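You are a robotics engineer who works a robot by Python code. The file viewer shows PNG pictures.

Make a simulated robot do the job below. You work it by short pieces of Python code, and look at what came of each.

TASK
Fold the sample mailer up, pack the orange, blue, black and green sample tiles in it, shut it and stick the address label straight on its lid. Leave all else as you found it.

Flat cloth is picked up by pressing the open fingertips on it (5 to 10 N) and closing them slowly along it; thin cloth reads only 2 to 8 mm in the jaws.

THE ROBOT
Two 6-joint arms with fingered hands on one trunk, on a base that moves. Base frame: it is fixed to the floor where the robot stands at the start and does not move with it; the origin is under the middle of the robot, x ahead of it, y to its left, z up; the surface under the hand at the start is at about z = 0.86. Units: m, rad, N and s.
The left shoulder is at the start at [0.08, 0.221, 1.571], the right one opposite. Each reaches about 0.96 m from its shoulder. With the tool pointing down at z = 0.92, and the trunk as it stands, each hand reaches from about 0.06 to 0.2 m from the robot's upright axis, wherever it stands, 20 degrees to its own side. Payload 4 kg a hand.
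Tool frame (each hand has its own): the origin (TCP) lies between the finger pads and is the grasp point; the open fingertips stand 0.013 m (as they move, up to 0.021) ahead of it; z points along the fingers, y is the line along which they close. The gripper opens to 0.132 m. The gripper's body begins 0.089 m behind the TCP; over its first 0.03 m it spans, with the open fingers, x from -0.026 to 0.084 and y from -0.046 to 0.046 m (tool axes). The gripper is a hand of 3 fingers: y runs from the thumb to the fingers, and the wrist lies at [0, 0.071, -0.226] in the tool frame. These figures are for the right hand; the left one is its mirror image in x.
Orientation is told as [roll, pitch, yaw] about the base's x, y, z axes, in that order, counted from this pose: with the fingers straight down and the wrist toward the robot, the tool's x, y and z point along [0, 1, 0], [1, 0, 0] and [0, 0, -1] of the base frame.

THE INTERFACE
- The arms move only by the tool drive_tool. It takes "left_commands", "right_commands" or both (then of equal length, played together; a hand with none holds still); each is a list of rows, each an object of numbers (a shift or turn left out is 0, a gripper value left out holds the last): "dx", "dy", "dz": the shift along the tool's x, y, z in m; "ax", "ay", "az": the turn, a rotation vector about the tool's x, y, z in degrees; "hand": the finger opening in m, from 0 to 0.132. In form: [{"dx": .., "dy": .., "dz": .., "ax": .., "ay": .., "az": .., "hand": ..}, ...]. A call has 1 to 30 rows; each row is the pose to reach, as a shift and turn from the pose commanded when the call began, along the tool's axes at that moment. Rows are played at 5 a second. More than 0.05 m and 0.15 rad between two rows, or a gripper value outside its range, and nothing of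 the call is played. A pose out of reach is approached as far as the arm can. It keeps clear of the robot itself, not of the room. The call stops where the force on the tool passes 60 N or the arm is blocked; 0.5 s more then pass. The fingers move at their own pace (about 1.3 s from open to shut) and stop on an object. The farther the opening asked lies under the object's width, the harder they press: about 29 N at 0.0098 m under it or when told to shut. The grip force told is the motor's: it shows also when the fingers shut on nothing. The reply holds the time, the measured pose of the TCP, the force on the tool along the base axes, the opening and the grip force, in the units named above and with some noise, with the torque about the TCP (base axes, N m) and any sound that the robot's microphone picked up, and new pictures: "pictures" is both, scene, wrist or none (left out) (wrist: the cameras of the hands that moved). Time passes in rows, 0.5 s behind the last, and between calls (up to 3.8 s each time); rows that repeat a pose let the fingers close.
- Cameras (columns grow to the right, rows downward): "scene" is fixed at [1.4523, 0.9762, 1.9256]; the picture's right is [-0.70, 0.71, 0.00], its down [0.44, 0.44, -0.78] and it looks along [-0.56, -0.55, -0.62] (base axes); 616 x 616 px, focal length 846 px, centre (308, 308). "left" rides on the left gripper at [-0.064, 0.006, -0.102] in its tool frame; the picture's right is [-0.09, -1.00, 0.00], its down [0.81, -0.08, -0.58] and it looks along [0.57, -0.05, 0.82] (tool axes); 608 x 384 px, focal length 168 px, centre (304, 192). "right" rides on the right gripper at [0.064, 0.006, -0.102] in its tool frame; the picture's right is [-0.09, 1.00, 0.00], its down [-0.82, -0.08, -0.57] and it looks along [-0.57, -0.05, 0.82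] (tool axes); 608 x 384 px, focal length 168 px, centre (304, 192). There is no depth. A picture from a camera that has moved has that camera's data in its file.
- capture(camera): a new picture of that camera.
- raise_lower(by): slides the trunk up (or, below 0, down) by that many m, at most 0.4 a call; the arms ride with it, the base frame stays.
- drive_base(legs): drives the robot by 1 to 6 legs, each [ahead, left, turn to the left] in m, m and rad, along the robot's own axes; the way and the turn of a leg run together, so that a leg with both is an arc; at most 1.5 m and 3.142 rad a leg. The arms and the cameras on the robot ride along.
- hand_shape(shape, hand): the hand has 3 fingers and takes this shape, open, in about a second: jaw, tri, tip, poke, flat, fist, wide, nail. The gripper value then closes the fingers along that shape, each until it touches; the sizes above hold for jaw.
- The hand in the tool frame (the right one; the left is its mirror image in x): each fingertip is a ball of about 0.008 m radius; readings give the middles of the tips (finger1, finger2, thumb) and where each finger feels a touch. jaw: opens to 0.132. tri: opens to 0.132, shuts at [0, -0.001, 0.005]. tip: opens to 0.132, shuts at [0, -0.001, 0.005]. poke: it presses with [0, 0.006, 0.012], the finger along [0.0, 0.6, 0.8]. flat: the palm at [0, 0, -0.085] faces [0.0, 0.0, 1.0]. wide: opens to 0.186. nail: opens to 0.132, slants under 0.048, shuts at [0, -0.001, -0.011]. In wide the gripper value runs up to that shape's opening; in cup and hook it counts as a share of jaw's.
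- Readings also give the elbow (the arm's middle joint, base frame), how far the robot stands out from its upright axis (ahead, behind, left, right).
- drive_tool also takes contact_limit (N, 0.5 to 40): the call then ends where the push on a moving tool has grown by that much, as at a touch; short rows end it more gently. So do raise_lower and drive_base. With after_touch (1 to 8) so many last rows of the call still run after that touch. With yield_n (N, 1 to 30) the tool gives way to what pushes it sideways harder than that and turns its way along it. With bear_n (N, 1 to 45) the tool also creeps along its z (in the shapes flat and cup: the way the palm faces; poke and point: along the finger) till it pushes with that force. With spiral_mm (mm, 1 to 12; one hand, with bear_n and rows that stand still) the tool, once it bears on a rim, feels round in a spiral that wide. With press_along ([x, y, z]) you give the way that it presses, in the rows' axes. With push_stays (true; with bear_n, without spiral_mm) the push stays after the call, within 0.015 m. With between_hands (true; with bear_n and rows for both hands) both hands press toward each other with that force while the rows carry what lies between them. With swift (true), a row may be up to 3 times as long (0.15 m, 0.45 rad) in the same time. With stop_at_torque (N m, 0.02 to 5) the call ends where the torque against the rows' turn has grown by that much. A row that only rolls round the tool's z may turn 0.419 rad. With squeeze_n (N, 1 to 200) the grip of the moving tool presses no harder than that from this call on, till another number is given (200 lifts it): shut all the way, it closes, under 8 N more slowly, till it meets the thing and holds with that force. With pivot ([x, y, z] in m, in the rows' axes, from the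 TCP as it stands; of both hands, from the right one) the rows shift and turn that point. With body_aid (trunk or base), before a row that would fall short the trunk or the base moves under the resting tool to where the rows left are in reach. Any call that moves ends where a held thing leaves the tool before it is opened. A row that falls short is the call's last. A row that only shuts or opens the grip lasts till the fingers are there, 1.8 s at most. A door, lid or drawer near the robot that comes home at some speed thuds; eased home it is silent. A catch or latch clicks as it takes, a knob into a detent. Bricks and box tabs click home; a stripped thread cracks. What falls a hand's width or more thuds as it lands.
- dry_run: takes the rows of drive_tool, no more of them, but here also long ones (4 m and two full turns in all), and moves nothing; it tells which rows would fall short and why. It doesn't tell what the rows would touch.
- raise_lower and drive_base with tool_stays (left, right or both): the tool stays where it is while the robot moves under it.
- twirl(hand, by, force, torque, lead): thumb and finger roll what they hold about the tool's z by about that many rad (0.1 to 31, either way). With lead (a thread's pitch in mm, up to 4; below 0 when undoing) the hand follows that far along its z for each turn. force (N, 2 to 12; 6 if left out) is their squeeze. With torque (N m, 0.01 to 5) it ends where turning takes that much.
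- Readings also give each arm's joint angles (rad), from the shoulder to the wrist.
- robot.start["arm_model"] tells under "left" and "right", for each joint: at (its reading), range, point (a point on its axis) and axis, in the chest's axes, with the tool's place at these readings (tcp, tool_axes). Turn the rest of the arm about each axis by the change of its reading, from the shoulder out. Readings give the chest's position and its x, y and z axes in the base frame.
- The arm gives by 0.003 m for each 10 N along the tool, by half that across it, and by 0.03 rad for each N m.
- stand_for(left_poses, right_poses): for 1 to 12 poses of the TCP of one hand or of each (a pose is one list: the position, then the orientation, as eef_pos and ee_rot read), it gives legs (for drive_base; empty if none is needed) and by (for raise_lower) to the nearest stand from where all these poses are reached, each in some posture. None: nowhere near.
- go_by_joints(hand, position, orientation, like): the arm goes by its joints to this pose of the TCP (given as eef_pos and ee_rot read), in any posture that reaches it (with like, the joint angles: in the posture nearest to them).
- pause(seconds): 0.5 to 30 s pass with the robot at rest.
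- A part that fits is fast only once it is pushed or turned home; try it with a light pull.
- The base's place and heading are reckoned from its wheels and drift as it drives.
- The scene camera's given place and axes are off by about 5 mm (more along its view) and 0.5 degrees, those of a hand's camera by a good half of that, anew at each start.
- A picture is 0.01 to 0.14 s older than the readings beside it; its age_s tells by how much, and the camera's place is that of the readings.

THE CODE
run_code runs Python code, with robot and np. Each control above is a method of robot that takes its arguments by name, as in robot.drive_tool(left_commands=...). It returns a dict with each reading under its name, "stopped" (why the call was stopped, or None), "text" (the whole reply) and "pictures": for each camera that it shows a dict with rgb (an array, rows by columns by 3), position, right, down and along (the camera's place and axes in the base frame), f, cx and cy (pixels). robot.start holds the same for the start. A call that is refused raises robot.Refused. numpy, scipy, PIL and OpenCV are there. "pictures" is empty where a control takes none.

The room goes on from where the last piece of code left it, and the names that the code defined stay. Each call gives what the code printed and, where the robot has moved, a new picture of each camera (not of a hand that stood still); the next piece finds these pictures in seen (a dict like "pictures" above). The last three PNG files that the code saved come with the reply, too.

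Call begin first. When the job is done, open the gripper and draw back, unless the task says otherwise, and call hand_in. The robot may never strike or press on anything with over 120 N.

Request:
begin()

```text
The code runs in /workdir/runs/start0.
time_s: 0.0
left_eef_pos: [0.2644, 0.7365, 1.0366]
left_ee_rot: [-0.003, 0.001, -0.001]
left_force: [-0.9, 0.3, -0.1]
left_torque: [-0.02, 0.0, -0.01]
left_finger_gap: 0.1321
left_grip_force: 0.1
left_shape: jaw
left_fingertips: [[-0.012, 0.0742, 0.0048], [0.011, 0.0742, 0.0051], [0.0004, -0.0743, 0.004]]
left_joint angles: [1.115, 0.552, 0.0, 1.11, -0.663, -1.929, -1.269]
left_elbow: [0.1822, 0.4279, 1.2715]
right_eef_pos: [0.6582, -0.1765, 1.0328]
right_ee_rot: [-0.001, 0.001, 0.0]
right_force: [0.0, 0.0, -0.2]
right_torque: [0.0, 0.01, -0.02]
right_finger_gap: 0.132
right_grip_force: 0.2
right_shape: jaw
right_fingertips: [[0.0118, 0.0742, 0.0058], [-0.0121, 0.0743, 0.0044], [-0.0011, -0.0747, 0.0049]]
right_joint angles: [-0.065, 0.937, 0.0, 0.386, 0.047, -2.018, 0.07]
right_elbow: [0.4054, -0.2049, 1.3823]
trunk travel left (down, up): [-0.823, 0.017]
robot x, y, heading: [0.0, 0.0036, -0.001]
stands out: [0.786, 0.29, 0.786, 0.295]
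chest position: [0.0044, 0.003, 1.5718]
chest axes: [[1.0, 0.0, -0.0029], [0.0, 1.0, -0.0015], [0.0029, 0.0015, 1.0]]
at 0 s; pictures: scene, right, left
```

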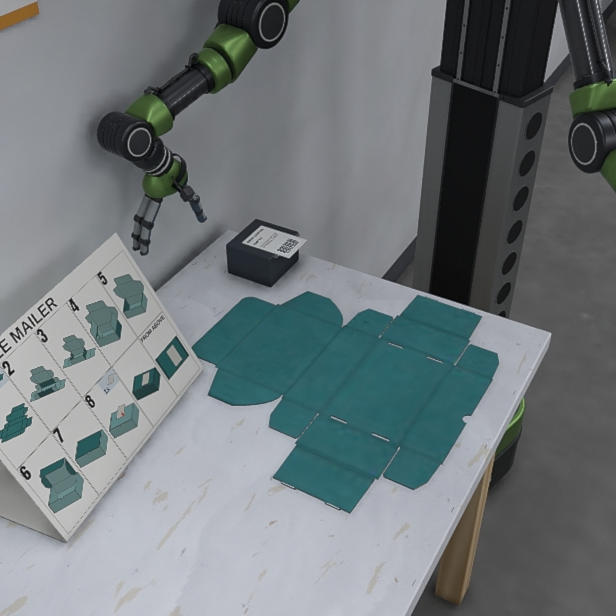

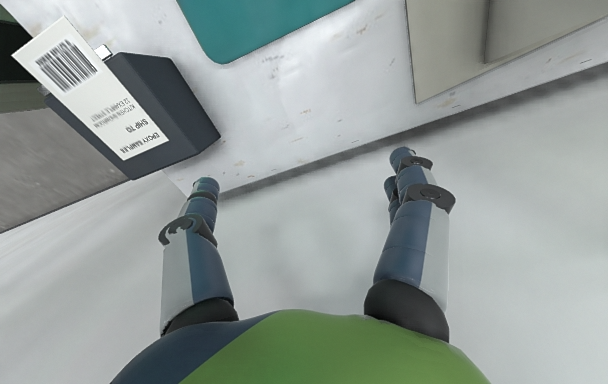

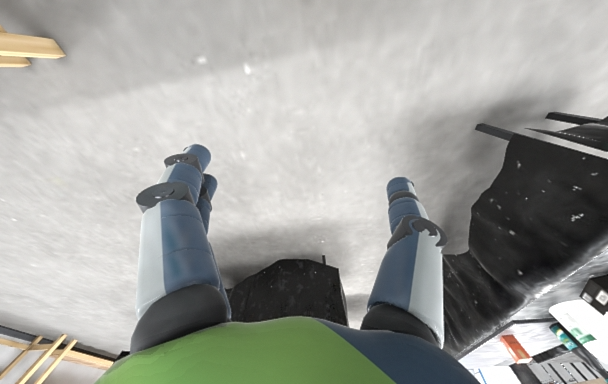

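```python
import numpy as np, json, os
from PIL import Image
s=robot.start
print(s.keys())
for k,v in s.items():
    if k not in('pictures','text'): print(k,v)
for k,p in s['pictures'].items():
    print(k,{a:b for a,b in p.items() if a!='rgb'})
    Image.fromarray(p['rgb']).save(f'start_{k}.png')
im=Image.fromarray(s['pictures']['scene']['rgb'])
im.crop((0,220,220,550)).resize((880,1320),Image.LANCZOS).save('a.png')
im.crop((180,200,520,530)).resize((1360,1320),Image.LANCZOS).save('b.png')
print(os.getcwd(),os.listdir('.'))
```

```text
dict_keys(['stopped', 'text', 'time_s', 'left_eef_pos', 'left_ee_rot', 'left_force', 'left_torque', 'left_finger_gap', 'left_grip_force', 'left_shape', 'left_fingertips', 'left_joint angles', 'left_elbow', 'right_eef_pos', 'right_ee_rot', 'right_force', 'right_torque', 'right_finger_gap', 'right_grip_force', 'right_shape', 'right_fingertips', 'right_joint angles', 'right_elbow', 'trunk travel left (down, up)', 'robot x, y, heading', 'stands out', 'chest position', 'chest axes', 'pictures', 'arm_model'])
stopped None
time_s 0.0
left_eef_pos [0.2644, 0.7365, 1.0366]
left_ee_rot [-0.003, 0.001, -0.001]
left_force [-0.9, 0.3, -0.1]
left_torque [-0.02, 0.0, -0.01]
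left_finger_gap 0.1321
left_grip_force 0.1
left_shape jaw
left_fingertips [[-0.012, 0.0742, 0.0048], [0.011, 0.0742, 0.0051], [0.0004, -0.0743, 0.004]]
left_joint angles [1.115, 0.552, 0.0, 1.11, -0.663, -1.929, -1.269]
left_elbow [0.1822, 0.4279, 1.2715]
right_eef_pos [0.6582, -0.1765, 1.0328]
right_ee_rot [-0.001, 0.001, 0.0]
right_force [0.0, 0.0, -0.2]
right_torque [0.0, 0.01, -0.02]
right_finger_gap 0.132
right_grip_force 0.2
right_shape jaw
right_fingertips [[0.0118, 0.0742, 0.0058], [-0.0121, 0.0743, 0.0044], [-0.0011, -0.0747, 0.0049]]
right_joint angles [-0.065, 0.937, 0.0, 0.386, 0.047, -2.018, 0.07]
right_elbow [0.4054, -0.2049, 1.3823]
trunk travel left (down, up) [-0.823, 0.017]
robot x, y, heading [0.0, 0.0036, -0.001]
stands out [0.786, 0.29, 0.786, 0.295]
chest position [0.0044, 0.003, 1.5718]
chest axes [[1.0, 0.0, -0.0029], [0.0, 1.0, -0.0015], [0.0029, 0.0015, 1.0]]
arm_model {'left': {'at': [1.11474, 0.55222, 0.0, 1.10985, -0.66253, -1.92946, -1.2692], 'range': [[-1.8675, 1.8675], [-1.15192, 2.16421], [0.0, 0.0], [0.03491, 2.56563], [-2.86234, 2.86234], [-2.00713, 2.00713], [-3.00197, 3.00197]], 'point': [[0.0752, 0.2183, 0.1043], [0.0755, 0.2185, 0.0007], [0.1018, 0.2716, -0.0949], [0.1772, 0.4246, -0.298], [0.2268, 0.5256, -0.3255], [0.3287, 0.7335, -0.3037], [0.284, 0.7336, -0.3575]], 'axis': [[-0.0029, -0.0015, 1.0], [0.8978, -0.4404, 0.0019], [0.0, 0.0, 0.0], [0.8978, -0.4404, 0.0019], [-0.4383, -0.8939, -0.0939], [0.7343, -0.2958, -0.6109], [0.6392, -0.0015, 0.769]], 'slides': [False, False, False, False, False, False, False], 'tcp': [0.2591, 0.7339, -0.5296], 'tool_axes': [[0.0, 1.0, 0.002], [1.0, 0.0, 0.0047], [0.0047, 0.002, -1.0]]}, 'right': {'at': [-0.06545, 0.93672, 0.0, 0.38624, 0.04695, -2.01847, 0.07034], 'range': [[-1.8675, 1.8675], [-1.15192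, 2.16421], [0.0, 0.0], [0.03491, 2.56563], [-2.86234, 2.86234], [-2.00713, 2.00713], [-3.00197, 3.00197]], 'point': [[0.0752, -0.2234, 0.1036], [0.0755, -0.2232, 0.0], [0.1661, -0.2172, -0.0664], [0.3999, -0.2017, -0.1906], [0.4967, -0.1953, -0.2539], [0.7219, -0.1805, -0.3103], [0.6771, -0.1803, -0.3641]], 'axis': [[0.0029, 0.0015, -1.0], [0.0654, -0.9979, -0.0013], [0.0, 0.0, 0.0], [0.0654, -0.9979, -0.0013], [0.9681, 0.0637, -0.2423], [0.0539, -0.9974, -0.0469], [-0.6396, 0.0016, -0.7687]], 'slides': [False, False, False, False, False, False, False], 'tcp': [0.6521, -0.18, -0.5362], 'tool_axes': [[0.0, 1.0, 0.002], [1.0, 0.0, 0.0042], [0.0042, 0.002, -1.0]]}}
scene {'position': array([1.4523, 0.9762, 1.9256]), 'right': array([-0.7024,  0.7118,  0.    ]), 'down': array([ 0.4444,  0.4385, -0.7812]), 'along': array([-0.5561, -0.5487, -0.6243]), 'f': 846.2, 'cx': 308.0, 'cy': 308.0, 'age_s': 0.038}
right {'position': array([ 0.6648, -0.1123,  1.134 ]), 'right': array([ 0.9957, -0.0928, -0.0017]), 'down': array([-0.0749, -0.814 ,  0.5761]), 'along': array([-0.0549, -0.5735, -0.8174]), 'f': 167.9, 'cx': 304.0, 'cy': 192.0, 'age_s': 0.034}
left {'position': array([0.2704, 0.6726, 1.1379]), 'right': array([-9.957e-01, -9.310e-02,  4.000e-04]), 'down': array([-0.076 ,  0.8147,  0.5748]), 'along': array([-0.0539,  0.5723, -0.8183]), 'f': 167.9, 'cx': 304.0, 'cy': 192.0, 'age_s': 0.021}
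/workdir/runs/start0 ['start_scene.png', 'now.json', '.link', '.new', 'a.png', '.mark', '.shown', 'start_right.png', 'printed.txt', 'start_left.png', 'pics', 'b.png']
at 0 s; pictures: start_left.png, a.png, b.png
```

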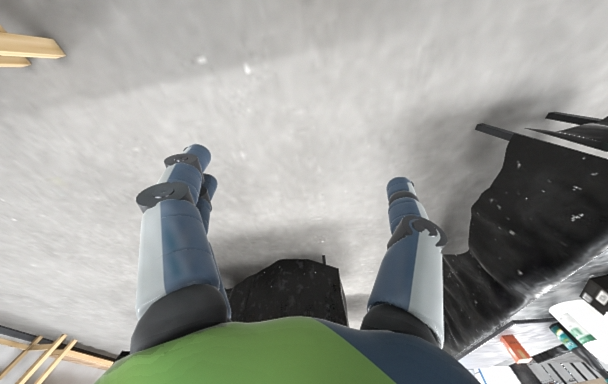

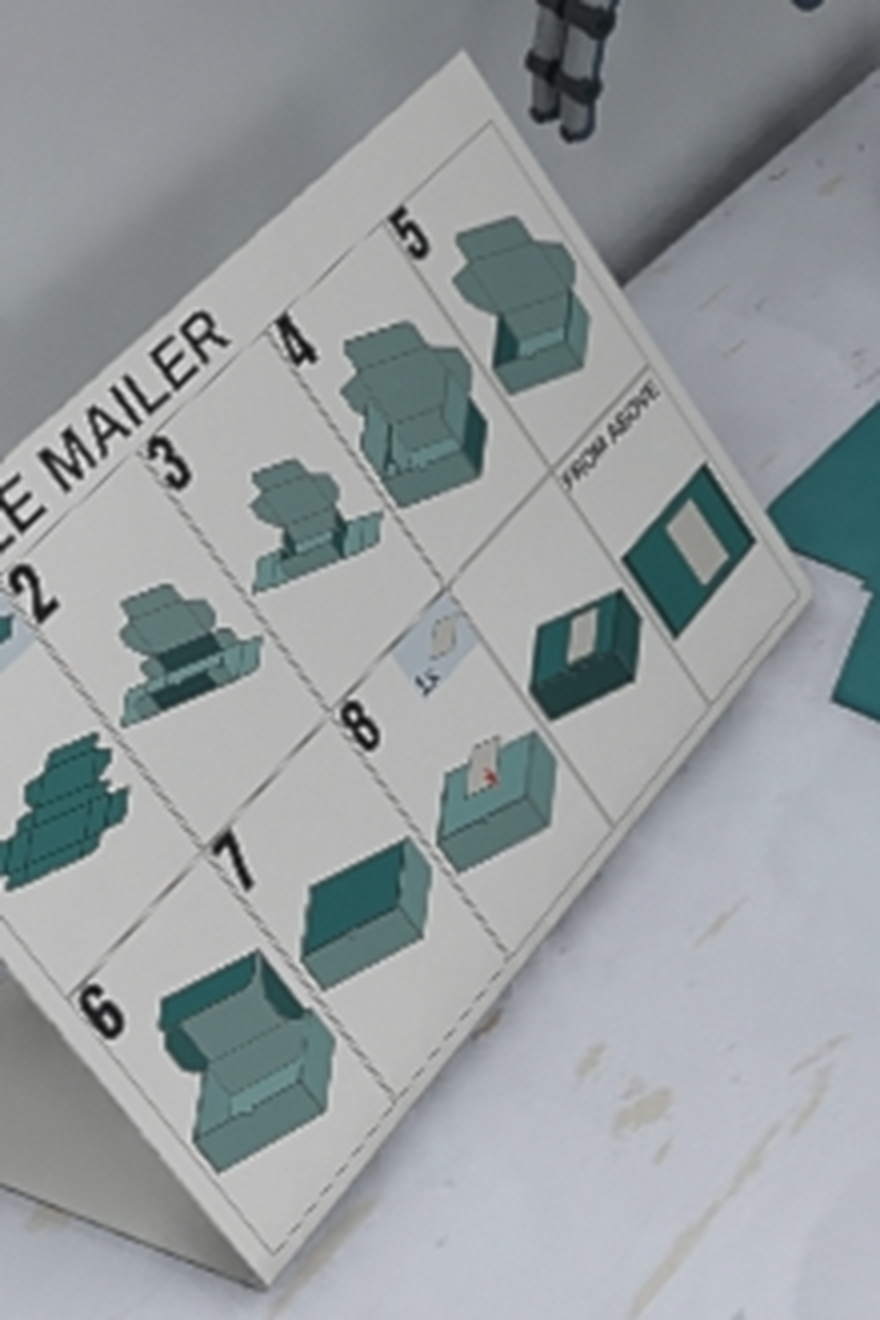

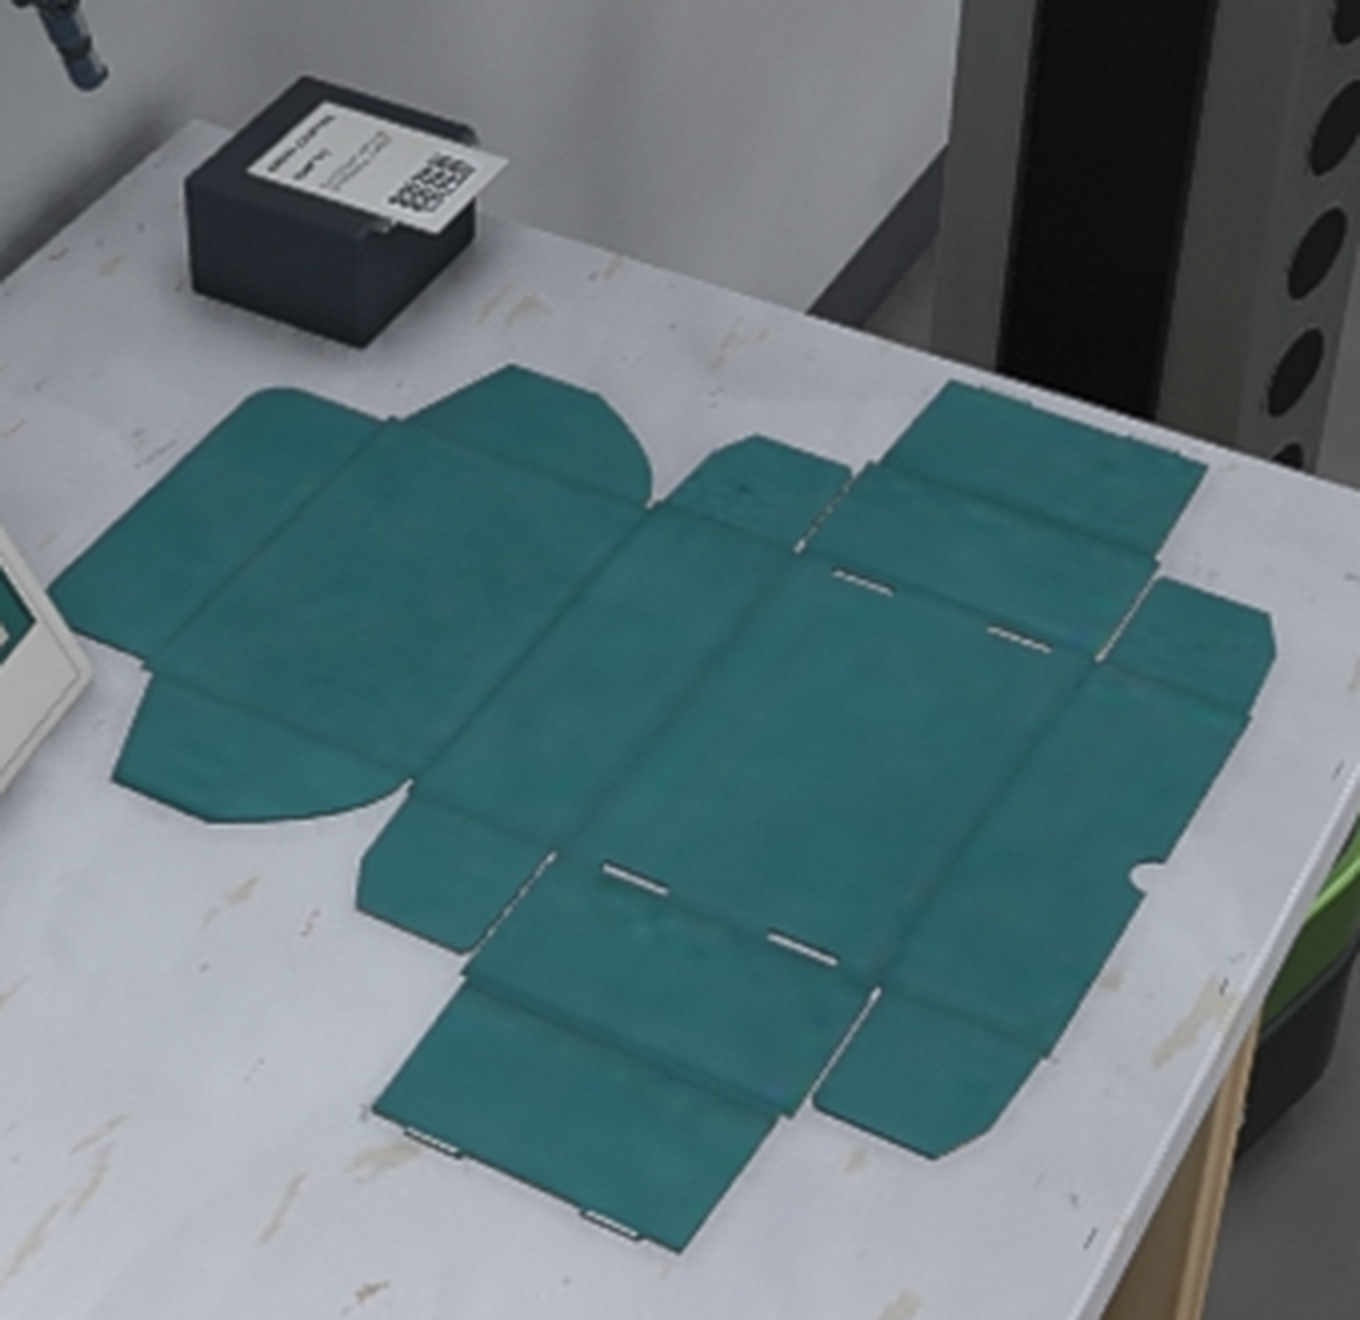

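```python
import cv2
from PIL import ImageDraw
def proj(p,P):
    P=np.asarray(P,float)-p['position']
    z=P@p['along']
    return np.stack([p['cx']+p['f']*(P@p['right'])/z,p['cy']+p['f']*(P@p['down'])/z],-1)
def ray(p,u,v):
    d=p['along']+(u-p['cx'])/p['f']*p['right']+(v-p['cy'])/p['f']*p['down']
    return d/np.linalg.norm(d)
def unproj(p,u,v,z=0.86):
    d=ray(p,u,v); t=(z-p['position'][2])/d[2]
    return p['position']+t*d
def topview(p,x0,x1,y0,y1,z=0.86,res=0.001,grid=0.05,name=None):
    # picture: up=+x, left=+y
    xs=np.arange(x1,x0,-res); ys=np.arange(y1,y0,-res)
    X,Y=np.meshgrid(xs,ys,indexing='ij')
    P=np.stack([X,Y,np.full_like(X,z)],-1)
    uv=proj(p,P).astype(np.float32)
    zz=(P-p['position'])@p['along']
    uv[zz<=0]=-10
    out=cv2.remap(np.ascontiguousarray(p['rgb']),uv[...,0]-0.5,uv[...,1]-0.5,cv2.INTER_CUBIC)
    im=Image.fromarray(out); d=ImageDraw.Draw(im)
    if grid:
        for x in np.arange(np.ceil(x0/grid)*grid,x1,grid):
            r=(x1-x)/res; d.line([(0,r),(12,r)],fill=(255,0,0)); d.text((14,r-5),f'{x:.2f}',fill=(255,0,0))
            for y in np.arange(np.ceil(y0/grid)*grid,y1,grid):
                c=(y1-y)/res; d.line([(c-3,r),(c+3,r)],fill=(255,255,0)); d.line([(c,r-3),(c,r+3)],fill=(255,255,0))
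        for y in np.arange(np.ceil(y0/grid)*grid,y1,grid):
            c=(y1-y)/res; d.line([(c,0),(c,12)],fill=(255,0,0)); d.text((c-10,14),f'{y:.2f}',fill=(255,0,0))
    if name: im.save(name)
    return im
sc=s['pictures']['scene']
topview(sc,0.2,1.3,-0.4,0.7,res=0.001,name='a.png')
Image.fromarray(s['pictures']['left']['rgb']).crop((450,270,608,384)).resize((1264,912),Image.LANCZOS).save('b.png')
```

```text
at 0 s; pictures: a.png, b.png
```

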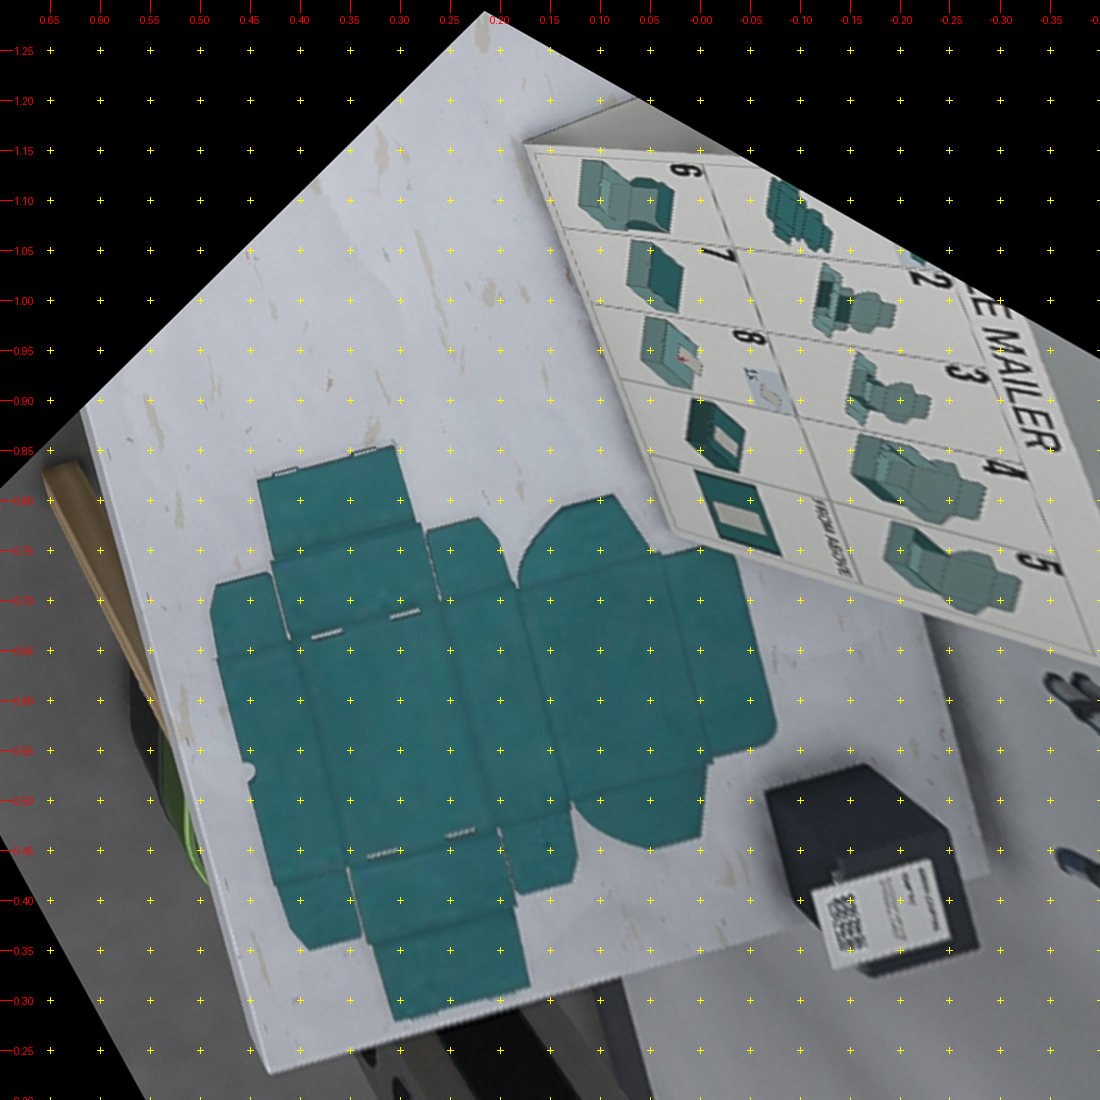

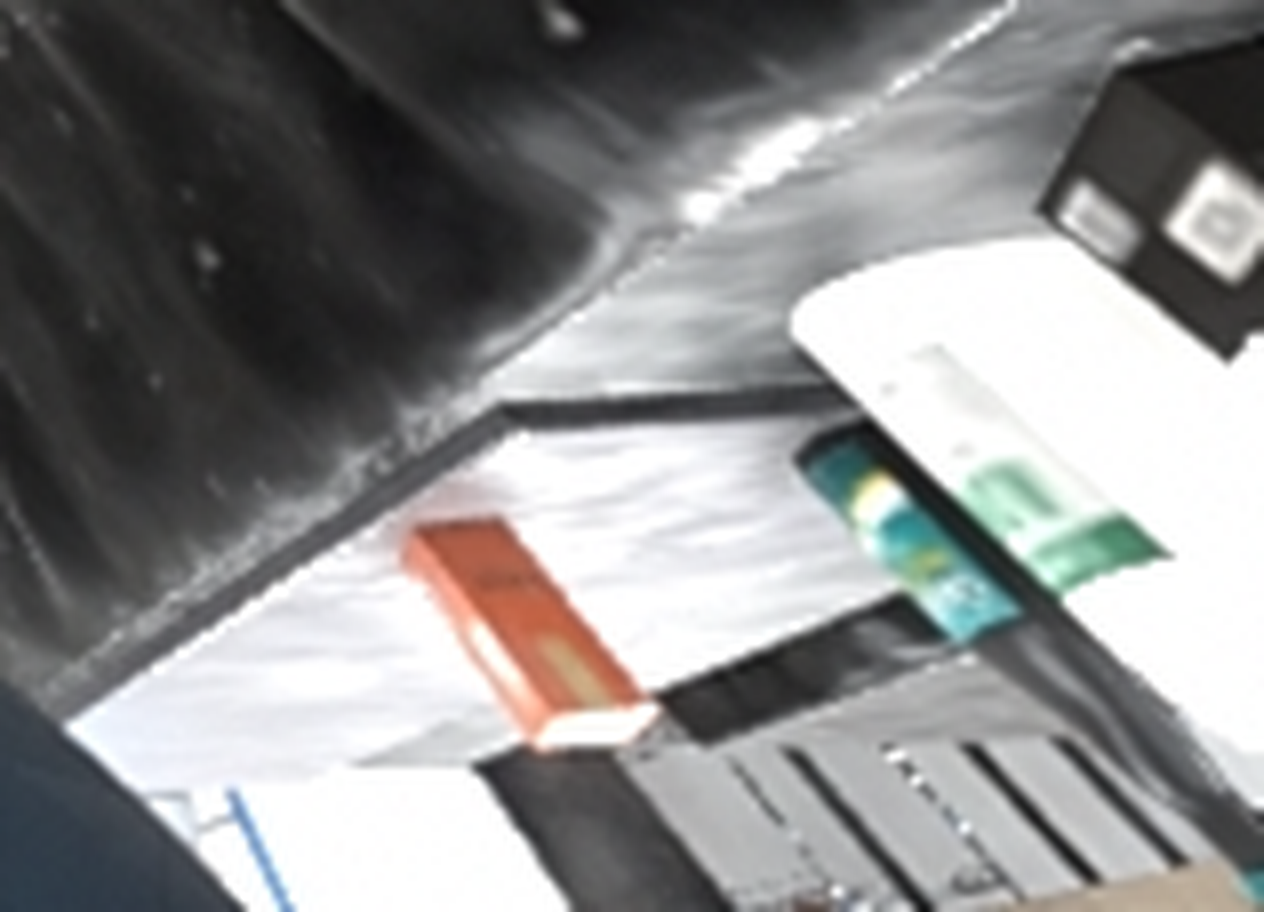

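```python
import time
from scipy.spatial.transform import Rotation as Rot, Slerp
R0=np.array([[0,1,0],[1,0,0],[0,0,-1.]]).T
def rpy2R(r): return Rot.from_euler('xyz',r).as_matrix()@R0
def R2rpy(R): return Rot.from_matrix(R@R0.T).as_euler('xyz')
ST=dict(robot.start)
def upd(r):
    for k,v in r.items():
        if k not in('pictures',): ST[k]=v
    return r
def pose(h): return np.array(ST[h+'_eef_pos']), rpy2R(ST[h+'_ee_rot'])
def show(r=None,hs=('left','right')):
    if r is not None and r.get('stopped'): print('STOPPED:',r['stopped'])
    for h in hs:
        print(h,'p',ST[h+'_eef_pos'],'rpy',ST[h+'_ee_rot'],'F',ST[h+'_force'],'gap',ST[h+'_finger_gap'],'gf',ST[h+'_grip_force'],'q',ST[h+'_joint angles'])
def camR(h):
    sg=1 if h=='left' else -1
    return np.array([0.574*sg,-0.053,0.818]), np.array([0.814*sg,-0.076,-0.576])
def lookR(h,along,down=(0,0,-1)):
    # tool R such that the camera looks along 'along' with picture-down near 'down'
    a,d=camR(h); a=a/np.linalg.norm(a); d=d-a*(a@d); d/=np.linalg.norm(d)
    A=np.array(along,float); A/=np.linalg.norm(A); D=np.array(down,float); D=D-A*(A@D); D/=np.linalg.norm(D)
    return np.stack([A,D,np.cross(A,D)],1)@np.stack([a,d,np.cross(a,d)],1).T
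def rows_to(h,wps,start=None,step=0.04,rstep=0.13):
    p0,Ra=start if start is not None else pose(h)
    rows=[]; p,R=p0,Ra
    for w in wps:
        p1=np.array(w[0],float) if w[0] is not None else p
        R1=w[1] if len(w)>1 and w[1] is not None else R
        g=w[2] if len(w)>2 else None
        rv=Rot.from_matrix(R.T@R1).as_rotvec()
        n=max(1,int(np.ceil(max(np.linalg.norm(p1-p)/step,np.linalg.norm(rv)/rstep))))
        for i in range(1,n+1):
            t=i/n; pp=p+(p1-p)*t; RR=R@Rot.from_rotvec(rv*t).as_matrix()
            d=Ra.T@(pp-p0); a=np.degrees(Rot.from_matrix(Ra.T@RR).as_rotvec())
            row=dict(dx=d[0],dy=d[1],dz=d[2],ax=a[0],ay=a[1],az=a[2])
            if g is not None: row['hand']=g
            rows.append({k:float(v) for k,v in row.items()})
        p,R=p1,R1
    return rows
def dry(h,wps,**k):
    r=robot.dry_run(**{h+'_commands':rows_to(h,wps,**k)}); print(r['text']); return r
for al in ([1,0,-0.5],[1,0.3,-0.5],[0.5,1,-0.3]):
  for dn in ([0,0,-1],[0,0,1],[0,1,0],[0,-1,0]):
    R=lookR('left',al,dn); print(al,dn,R2rpy(R).round(2),R[:,2].round(2))
```

```text
[1, 0, -0.5] [0, 0, -1] [-1.72 -0.09  1.58] [ 0.99 -0.    0.15]
[1, 0, -0.5] [0, 0, 1] [ 0.49  0.04 -1.65] [ 0.47  0.   -0.88]
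[1, 0, -0.5] [0, 1, 0] [-0.44 -1.15 -0.19] [ 0.73 -0.58 -0.37]
[1, 0, -0.5] [0, -1, 0] [-0.75  1.05  2.99] [ 0.73  0.58 -0.37]
[1, 0.3, -0.5] [0, 0, -1] [-1.74 -0.09  1.88] [0.94 0.28 0.17]
[1, 0.3, -0.5] [0, 0, 1] [ 0.51  0.05 -1.36] [ 0.47  0.14 -0.87]
[1, 0.3, -0.5] [0, 1, 0] [-0.17 -1.13 -0.21] [ 0.84 -0.34 -0.42]
[1, 0.3, -0.5] [0, -1, 0] [-0.98  1.03  3.02] [ 0.57  0.77 -0.29]
[0.5, 1, -0.3] [0, 0, -1] [-1.92 -0.09  2.71] [0.42 0.84 0.34]
[0.5, 1, -0.3] [0, 0, 1] [ 0.69  0.06 -0.53] [ 0.29  0.57 -0.77]
[0.5, 1, -0.3] [0, 1, 0] [ 0.56 -0.99 -0.15] [ 0.78  0.42 -0.47]
[0.5, 1, -0.3] [0, -1, 0] [-1.65  0.94 -3.13] [-0.07  1.    0.04]
at 0 s; pictures: none, as the robot has not moved
```

```python
AM=robot.start['arm_model']
def chest():
    return np.array(ST['chest position']), np.array(ST['chest axes']).T
def fk(h,q,ch=None,full=False):
    m=AM[h]; Rr=np.eye(3); t=np.zeros(3); pts=[]
    for i in range(7):
        ax=np.array(m['axis'][i]); pt=np.array(m['point'][i])
        pts.append(Rr@pt+t)
        if np.linalg.norm(ax)<0.5: continue
        Ri=Rot.from_rotvec(ax/np.linalg.norm(ax)*(q[i]-m['at'][i])).as_matrix()
        t=Rr@(pt-Ri@pt)+t; Rr=Rr@Ri
    p=Rr@np.array(m['tcp'])+t; R=Rr@np.array(m['tool_axes']).T
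    cp,cR=ch if ch is not None else chest()
    if full: return cp+cR@p, cR@R, np.array([cp+cR@x for x in pts])
    return cp+cR@p, cR@R
from scipy.optimize import least_squares
IDX=[0,1,3,4,5,6]
def ik(h,p,R,q0=None,ch=None):
    m=AM[h]; lo=np.array(m['range'])[IDX,0]; hi=np.array(m['range'])[IDX,1]
    q0=np.array(ST[h+'_joint angles'] if q0 is None else q0,float)
    def f(x):
        q=np.zeros(7); q[IDX]=x; pp,RR=fk(h,q,ch)
        return np.r_[pp-p,0.2*Rot.from_matrix(RR@R.T).as_rotvec()]
    r=least_squares(f,np.clip(q0[IDX],lo+1e-3,hi-1e-3),bounds=(lo,hi),max_nfev=60)
    q=np.zeros(7); q[IDX]=r.x
    return q, np.linalg.norm(r.fun)
for h in ('left','right'):
    p,R=fk(h,ST[h+'_joint angles']); print(p,R2rpy(R))
R=lookR('left',[1,0.2,-0.6],[0,0,1])
print(ik('left',np.array([0.55,0.55,1.3]),R))
dry('left',[([0.3,0.7,1.25],None),([0.55,0.55,1.3],R)])
```

```text
[0.26173014 0.73623671 1.0402955 ] [ 0.00110849 -0.0014855   0.00017359]
[ 0.65513655 -0.17800885  1.03404711] [ 0.00079435 -0.00180576 -0.00022343]
(array([ 0.55511427,  0.49466272,  0.        ,  1.96992933, -0.49718192,
       -1.73868241, -2.13724192]), np.float64(3.629923080422846e-10))
left hand would fall short: row 1, 2, 3, 4, 5, 6, 7, 8, 9, 10, 11, 12, 13, 14 (row 1: joint 5 at its end (1 is at the shoulder); short by 0.004 m and 0.0 rad; another posture of the arm reaches the last pose; with body_aid the robot looks for a place from which the rows are in reach)
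left fingertips at the last pose, as now bent (base frame): [[0.549, 0.475, 1.289], [0.571, 0.477, 1.299], [0.543, 0.624, 1.301]]
at 0 s; pictures: scene
```

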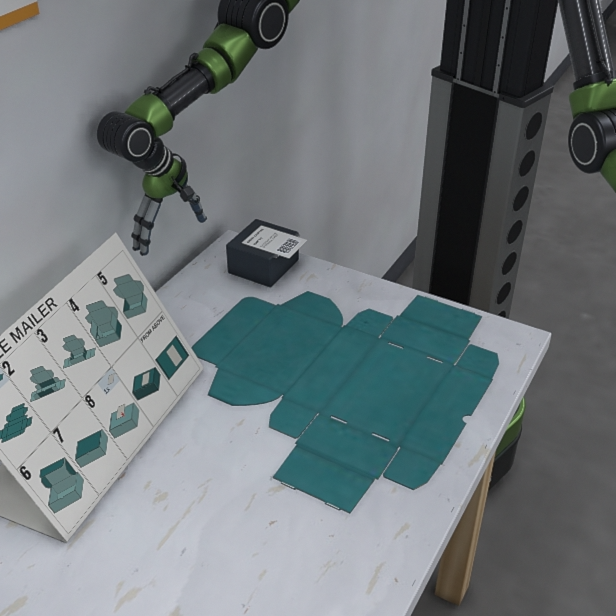

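```python
def gj(h,p,R,like=None):
    k={} if like is None else dict(like=[float(x) for x in like])
    r=upd(robot.go_by_joints(hand=h,position=[float(x) for x in p],orientation=[float(x) for x in R2rpy(R)],**k)); show(r,(h,)); return r
PICS={}
def cap(c,name=None,scale=2,crop=None,rot=0):
    r=robot.capture(camera=c); p=r['pictures'][c]; PICS[c]=p
    if name:
        im=Image.fromarray(p['rgb'])
        if crop: im=im.crop(crop)
        im=im.resize((int(im.width*scale),int(im.height*scale)),Image.LANCZOS)
        if rot: im=im.rotate(rot,expand=True)
        im.save(name)
    return p
q,e=ik('left',np.array([0.62,0.6,1.25]),R); print(q,e)
r=gj('left',[0.62,0.6,1.25],R,q); print(r['text'])
p=cap('left','a.png',2.5,rot=180)
```

```text
[ 0.56545571  0.59585886  0.          1.60165861 -0.48418928 -1.49930583
 -2.01815092] 3.5747469713567725e-09
left p [0.6215, 0.6017, 1.2493] rpy [0.418, 0.037, -1.46] F [-0.1, 0.2, 0.4] gap 0.1321 gf 0.2 q [0.569, 0.595, 0.0, 1.613, -0.48, -1.508, -2.026]
time_s: 1.9
left_eef_pos: [0.6215, 0.6017, 1.2493]
left_ee_rot: [0.418, 0.037, -1.46]
left_force: [-0.1, 0.2, 0.4]
left_torque: [-0.01, 0.04, -0.03]
left_finger_gap: 0.1321
left_grip_force: 0.2
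left_shape: jaw
left_fingertips: [[-0.012, 0.0742, 0.0048], [0.011, 0.0742, 0.0051], [0.0004, -0.0743, 0.004]]
left_joint angles: [0.569, 0.595, 0.0, 1.613, -0.48, -1.508, -2.026]
left_elbow: [0.283, 0.349, 1.2826]
right_eef_pos: [0.6587, -0.1763, 1.0326]
right_ee_rot: [-0.001, 0.003, 0.0]
right_force: [0.0, -0.3, -0.7]
right_torque: [0.0, 0.0, -0.03]
right_finger_gap: 0.132
right_grip_force: 0.0
right_shape: jaw
right_fingertips: [[0.0118, 0.0742, 0.0058], [-0.0121, 0.0743, 0.0044], [-0.0011, -0.0747, 0.0049]]
right_joint angles: [-0.066, 0.939, 0.0, 0.384, 0.047, -2.018, 0.072]
right_elbow: [0.4045, -0.2001, 1.3791]
trunk travel left (down, up): [-0.823, 0.017]
robot x, y, heading: [0.0, 0.0036, -0.001]
stands out: [0.787, 0.29, 0.689, 0.295]
chest position: [0.0054, 0.0028, 1.5705]
chest axes: [[1.0, 0.0, -0.0035], [0.0, 1.0, -0.0013], [0.0035, 0.0013, 1.0]]
at 2 s; pictures: scene, left, a.png
```

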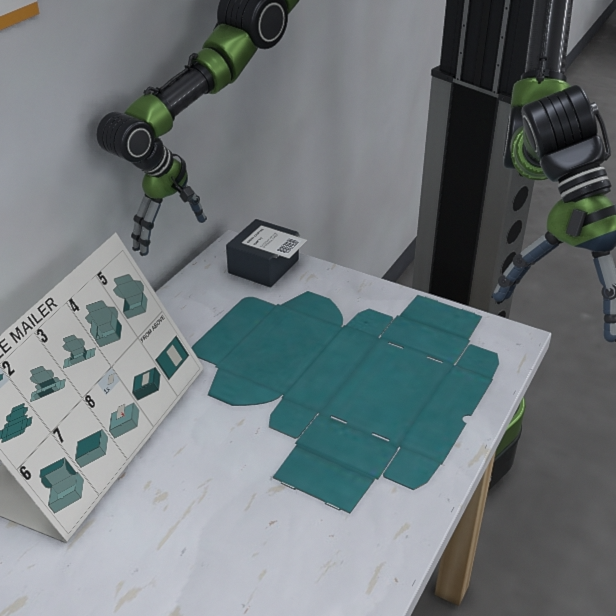

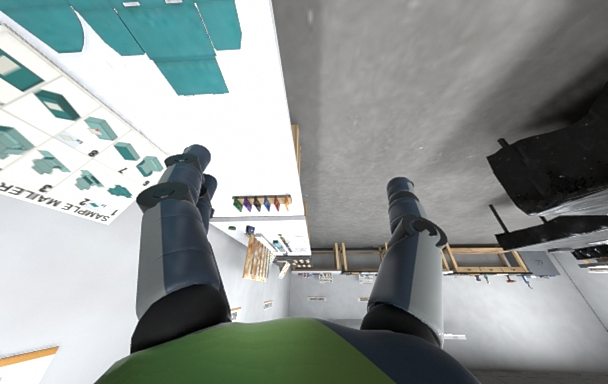

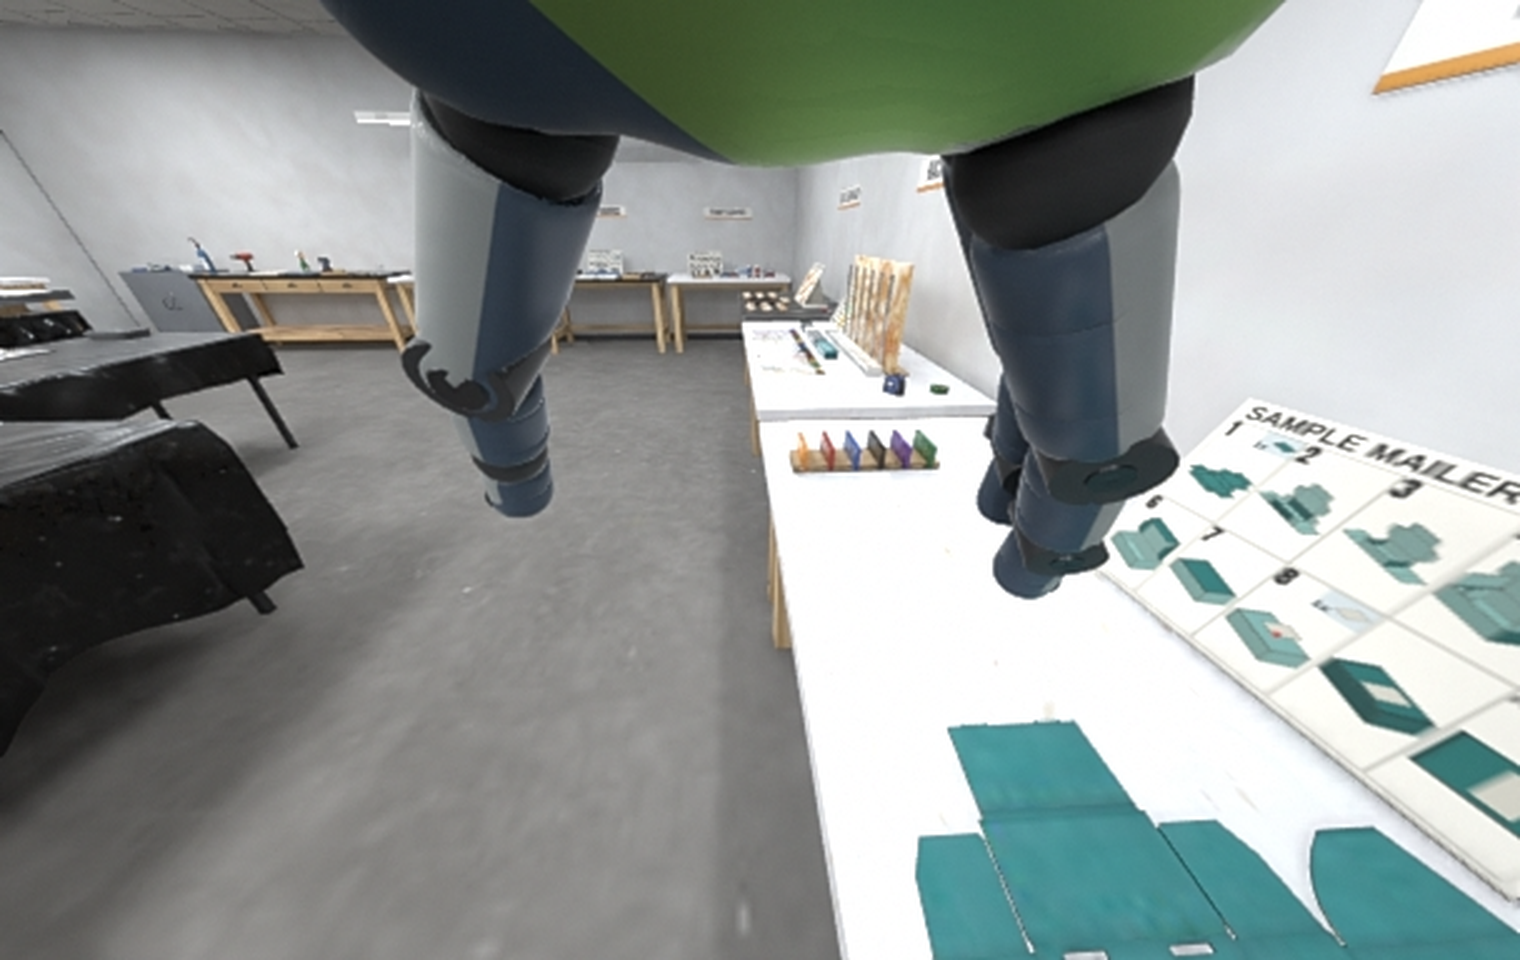

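```python
def px(u,v): return 608-u/2.5, 384-v/2.5
for n,(u,v),z in [('rackL',(792,472),0.86),('rackR',(938,468),0.86),('tablecorner',(760,422),0.86),('edge',(838,955),0.86),('leg',(270,610),0),('blk',(300,568),0.3),('blktop',(200,422),0.75),('leg2',(295,447),0),('tleg',(785,647),0)]:
    print(n,unproj(p,*px(u,v),z).round(3))
topview(p,-1,3.5,-0.5,4,z=0,res=0.005,grid=0.5,name='a.png')
Image.fromarray(p['rgb']).crop((220,180,310,230)).rotate(180).resize((1080,600),Image.LANCZOS).save('b.png')
```

```text
rackL [1.32  0.668 0.86 ]
rackR [1.403 0.352 0.86 ]
tablecorner [1.579 0.792 0.86 ]
edge [0.618 0.542 0.86 ]
leg [1.296 2.738 0.   ]
blk [1.288 2.365 0.3  ]
blktop [1.451 2.706 0.75 ]
leg2 [2.482 4.295 0.   ]
tleg [1.533 0.687 0.   ]
at 2 s; pictures: a.png, b.png
```

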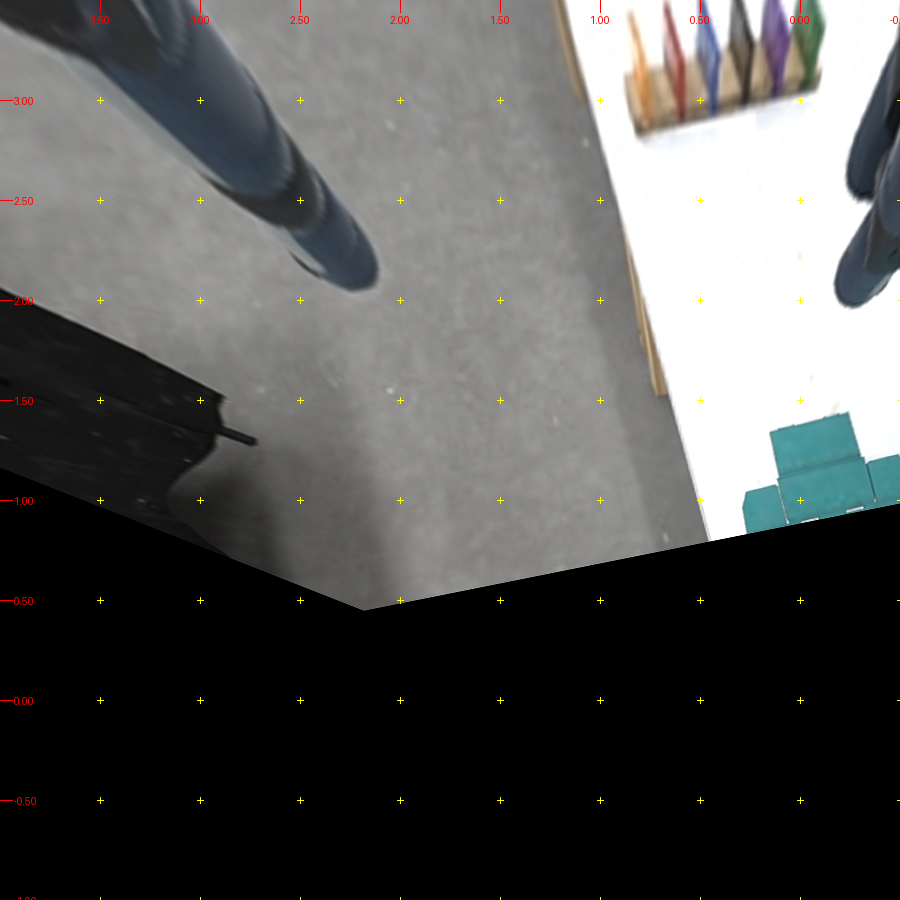

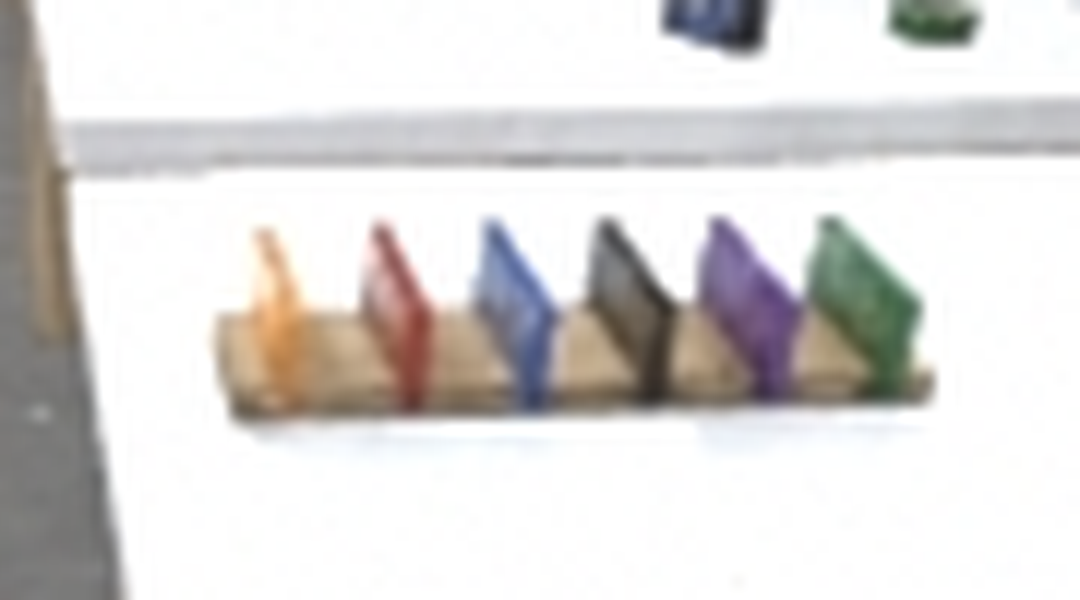

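```python
def iks(h,p,R,n=12,ch=None,seed=0):
    rng=np.random.default_rng(seed); m=AM[h]; rg=np.array(m['range']); out=[]
    for i in range(n):
        q0=np.array(ST[h+'_joint angles']) if i==0 else rng.uniform(rg[:,0],rg[:,1])*0.8
        q,e=ik(h,np.array(p,float),R,q0,ch)
        if e<1e-4 and not any(np.abs(q-o).max()<0.05 for o in out): out.append(q)
    return out
R=lookR('left',[-0.8,0.3,-0.8],[0,0,1])
sol=iks('left',[0.1,0.72,1.15],R); print(np.round(sol,2))
```

```text
[]
at 2 s; pictures: none, as the robot has not moved
```

```python
for dn in ([0,0,1],[0,0,-1],[0,1,0],[0,-1,0]):
  for pp in ([0.1,0.8,1.15],[0.0,0.85,1.2],[0.2,0.8,1.1]):
    R=lookR('left',[-0.8,0.4,-0.8],dn)
    sol=iks('left',pp,R,6); print(dn,pp,R[:,2].round(2),np.round(sol,2))
```

```text
[0, 0, 1] [0.1, 0.8, 1.15] [-0.2   0.1  -0.97] []
[0, 0, 1] [0.0, 0.85, 1.2] [-0.2   0.1  -0.97] []
[0, 0, 1] [0.2, 0.8, 1.1] [-0.2   0.1  -0.97] []
[0, 0, -1] [0.1, 0.8, 1.15] [-0.89  0.44 -0.12] [[ 1.15  0.2   0.    1.39  1.8   0.84 -0.17]]
[0, 0, -1] [0.0, 0.85, 1.2] [-0.89  0.44 -0.12] []
[0, 0, -1] [0.2, 0.8, 1.1] [-0.89  0.44 -0.12] [[ 0.97  0.39  0.    0.98 -1.52 -0.99 -2.99]
 [ 0.97  0.39  0.    0.98  1.62  0.99  0.15]]
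[0, 1, 0] [0.1, 0.8, 1.15] [-0.68 -0.27 -0.68] []
[0, 1, 0] [0.0, 0.85, 1.2] [-0.68 -0.27 -0.68] []
[0, 1, 0] [0.2, 0.8, 1.1] [-0.68 -0.27 -0.68] []
[0, -1, 0] [0.1, 0.8, 1.15] [-0.41  0.82 -0.41] []
[0, -1, 0] [0.0, 0.85, 1.2] [-0.41  0.82 -0.41] []
[0, -1, 0] [0.2, 0.8, 1.1] [-0.41  0.82 -0.41] []
at 2 s; pictures: none, as the robot has not moved
```

```python
q=np.array([1.6,0.6,0,1.2,0.3,-1.3,0.9])
for q7 in np.arange(-3,3.1,0.5):
    q[6]=q7; pp,R=fk('left',q); print(round(q7,1),pp.round(2),(R@camR('left')[0]).round(2))
```

```text
-3.0 [0.14 0.83 1.1 ] [ 0.83 -0.06 -0.56]
-2.5 [0.18 0.84 1.12] [ 0.9   0.25 -0.36]
-2.0 [0.21 0.87 1.15] [ 0.8   0.57 -0.21]
-1.5 [0.21 0.91 1.17] [ 0.54  0.83 -0.14]
-1.0 [0.19 0.95 1.19] [ 0.19  0.97 -0.18]
-0.5 [0.16 0.98 1.19] [-0.15  0.94 -0.3 ]
0.0 [0.11 0.99 1.18] [-0.42  0.76 -0.49]
0.5 [0.07 0.98 1.17] [-0.54  0.48 -0.69]
1.0 [0.04 0.96 1.14] [-0.49  0.15 -0.86]
1.5 [0.04 0.92 1.12] [-0.27 -0.14 -0.95]
2.0 [0.05 0.88 1.1 ] [ 0.06 -0.31 -0.95]
2.5 [0.08 0.85 1.09] [ 0.42 -0.33 -0.85]
3.0 [0.12 0.83 1.1 ] [ 0.72 -0.2  -0.67]
at 2 s; pictures: none, as the robot has not moved
```

```python
q[6]=0.7; pp,R=fk('left',q); gj('left',pp,R,q)
p=cap('left')
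topview(p,-2.5,1.5,-1.5,3,z=0,res=0.005,grid=0.5,name='a.png')
```

```text
left p [0.0582, 0.9745, 1.1573] rpy [-0.776, -0.733, 2.833] F [-0.2, 0.4, -0.3] gap 0.1321 gf 0.1 q [1.604, 0.597, 0.0, 1.21, 0.302, -1.306, 0.702]
at 6 s; pictures: scene, left, a.png
```

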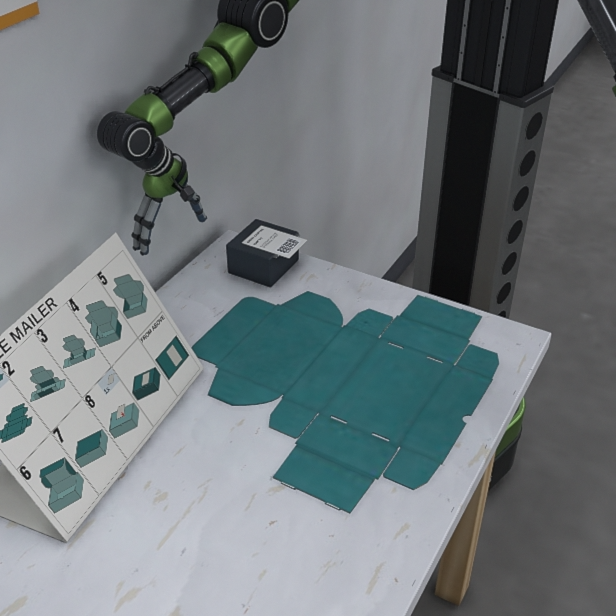

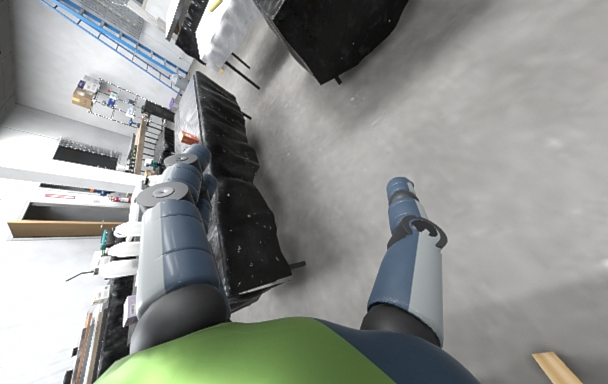

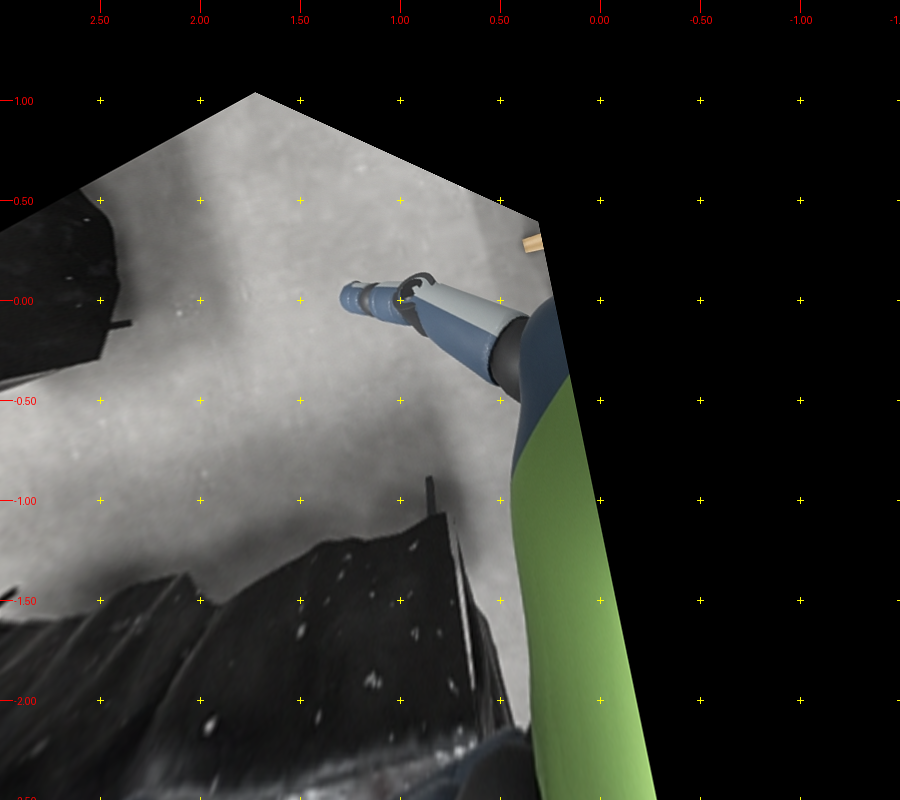

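```python
qn=np.array([0.3,0.1,0,1.7,0,-1.0,0.0])
pp,R=fk('left',qn); print(pp,R2rpy(R))
gj('left',pp,R,qn)
r=upd(robot.drive_base(legs=[[-0.17,0.03,0],[0,0.55,0]])); show(r); print(ST['robot x, y, heading'],ST['stands out'])
```

```text
[0.68884069 0.40926654 1.15593485] [-0.00508895 -1.49888208  0.30519582]
left p [0.6889, 0.4086, 1.1558] rpy [-0.035, -1.495, 0.337] F [1.0, 0.3, 0.2] gap 0.1321 gf 0.0 q [0.3, 0.093, 0.0, 1.719, 0.002, -1.012, 0.002]
left p [0.5166, 0.9993, 1.1545] rpy [-0.043, -1.499, 0.345] F [0.3, 0.5, -0.1] gap 0.1321 gf 0.1 q [0.298, 0.091, 0.0, 1.717, -0.002, -1.002, 0.003]
right p [0.4879, 0.4117, 1.0312] rpy [-0.003, 0.003, 0.001] F [0.0, 0.1, 0.5] gap 0.132 gf 0.1 q [-0.065, 0.949, 0.0, 0.361, 0.045, -2.007, 0.07]
[-0.1699, 0.5869, 0.001] [0.787, 0.29, 0.436, 0.292]
at 14 s; pictures: scene, right, left
```

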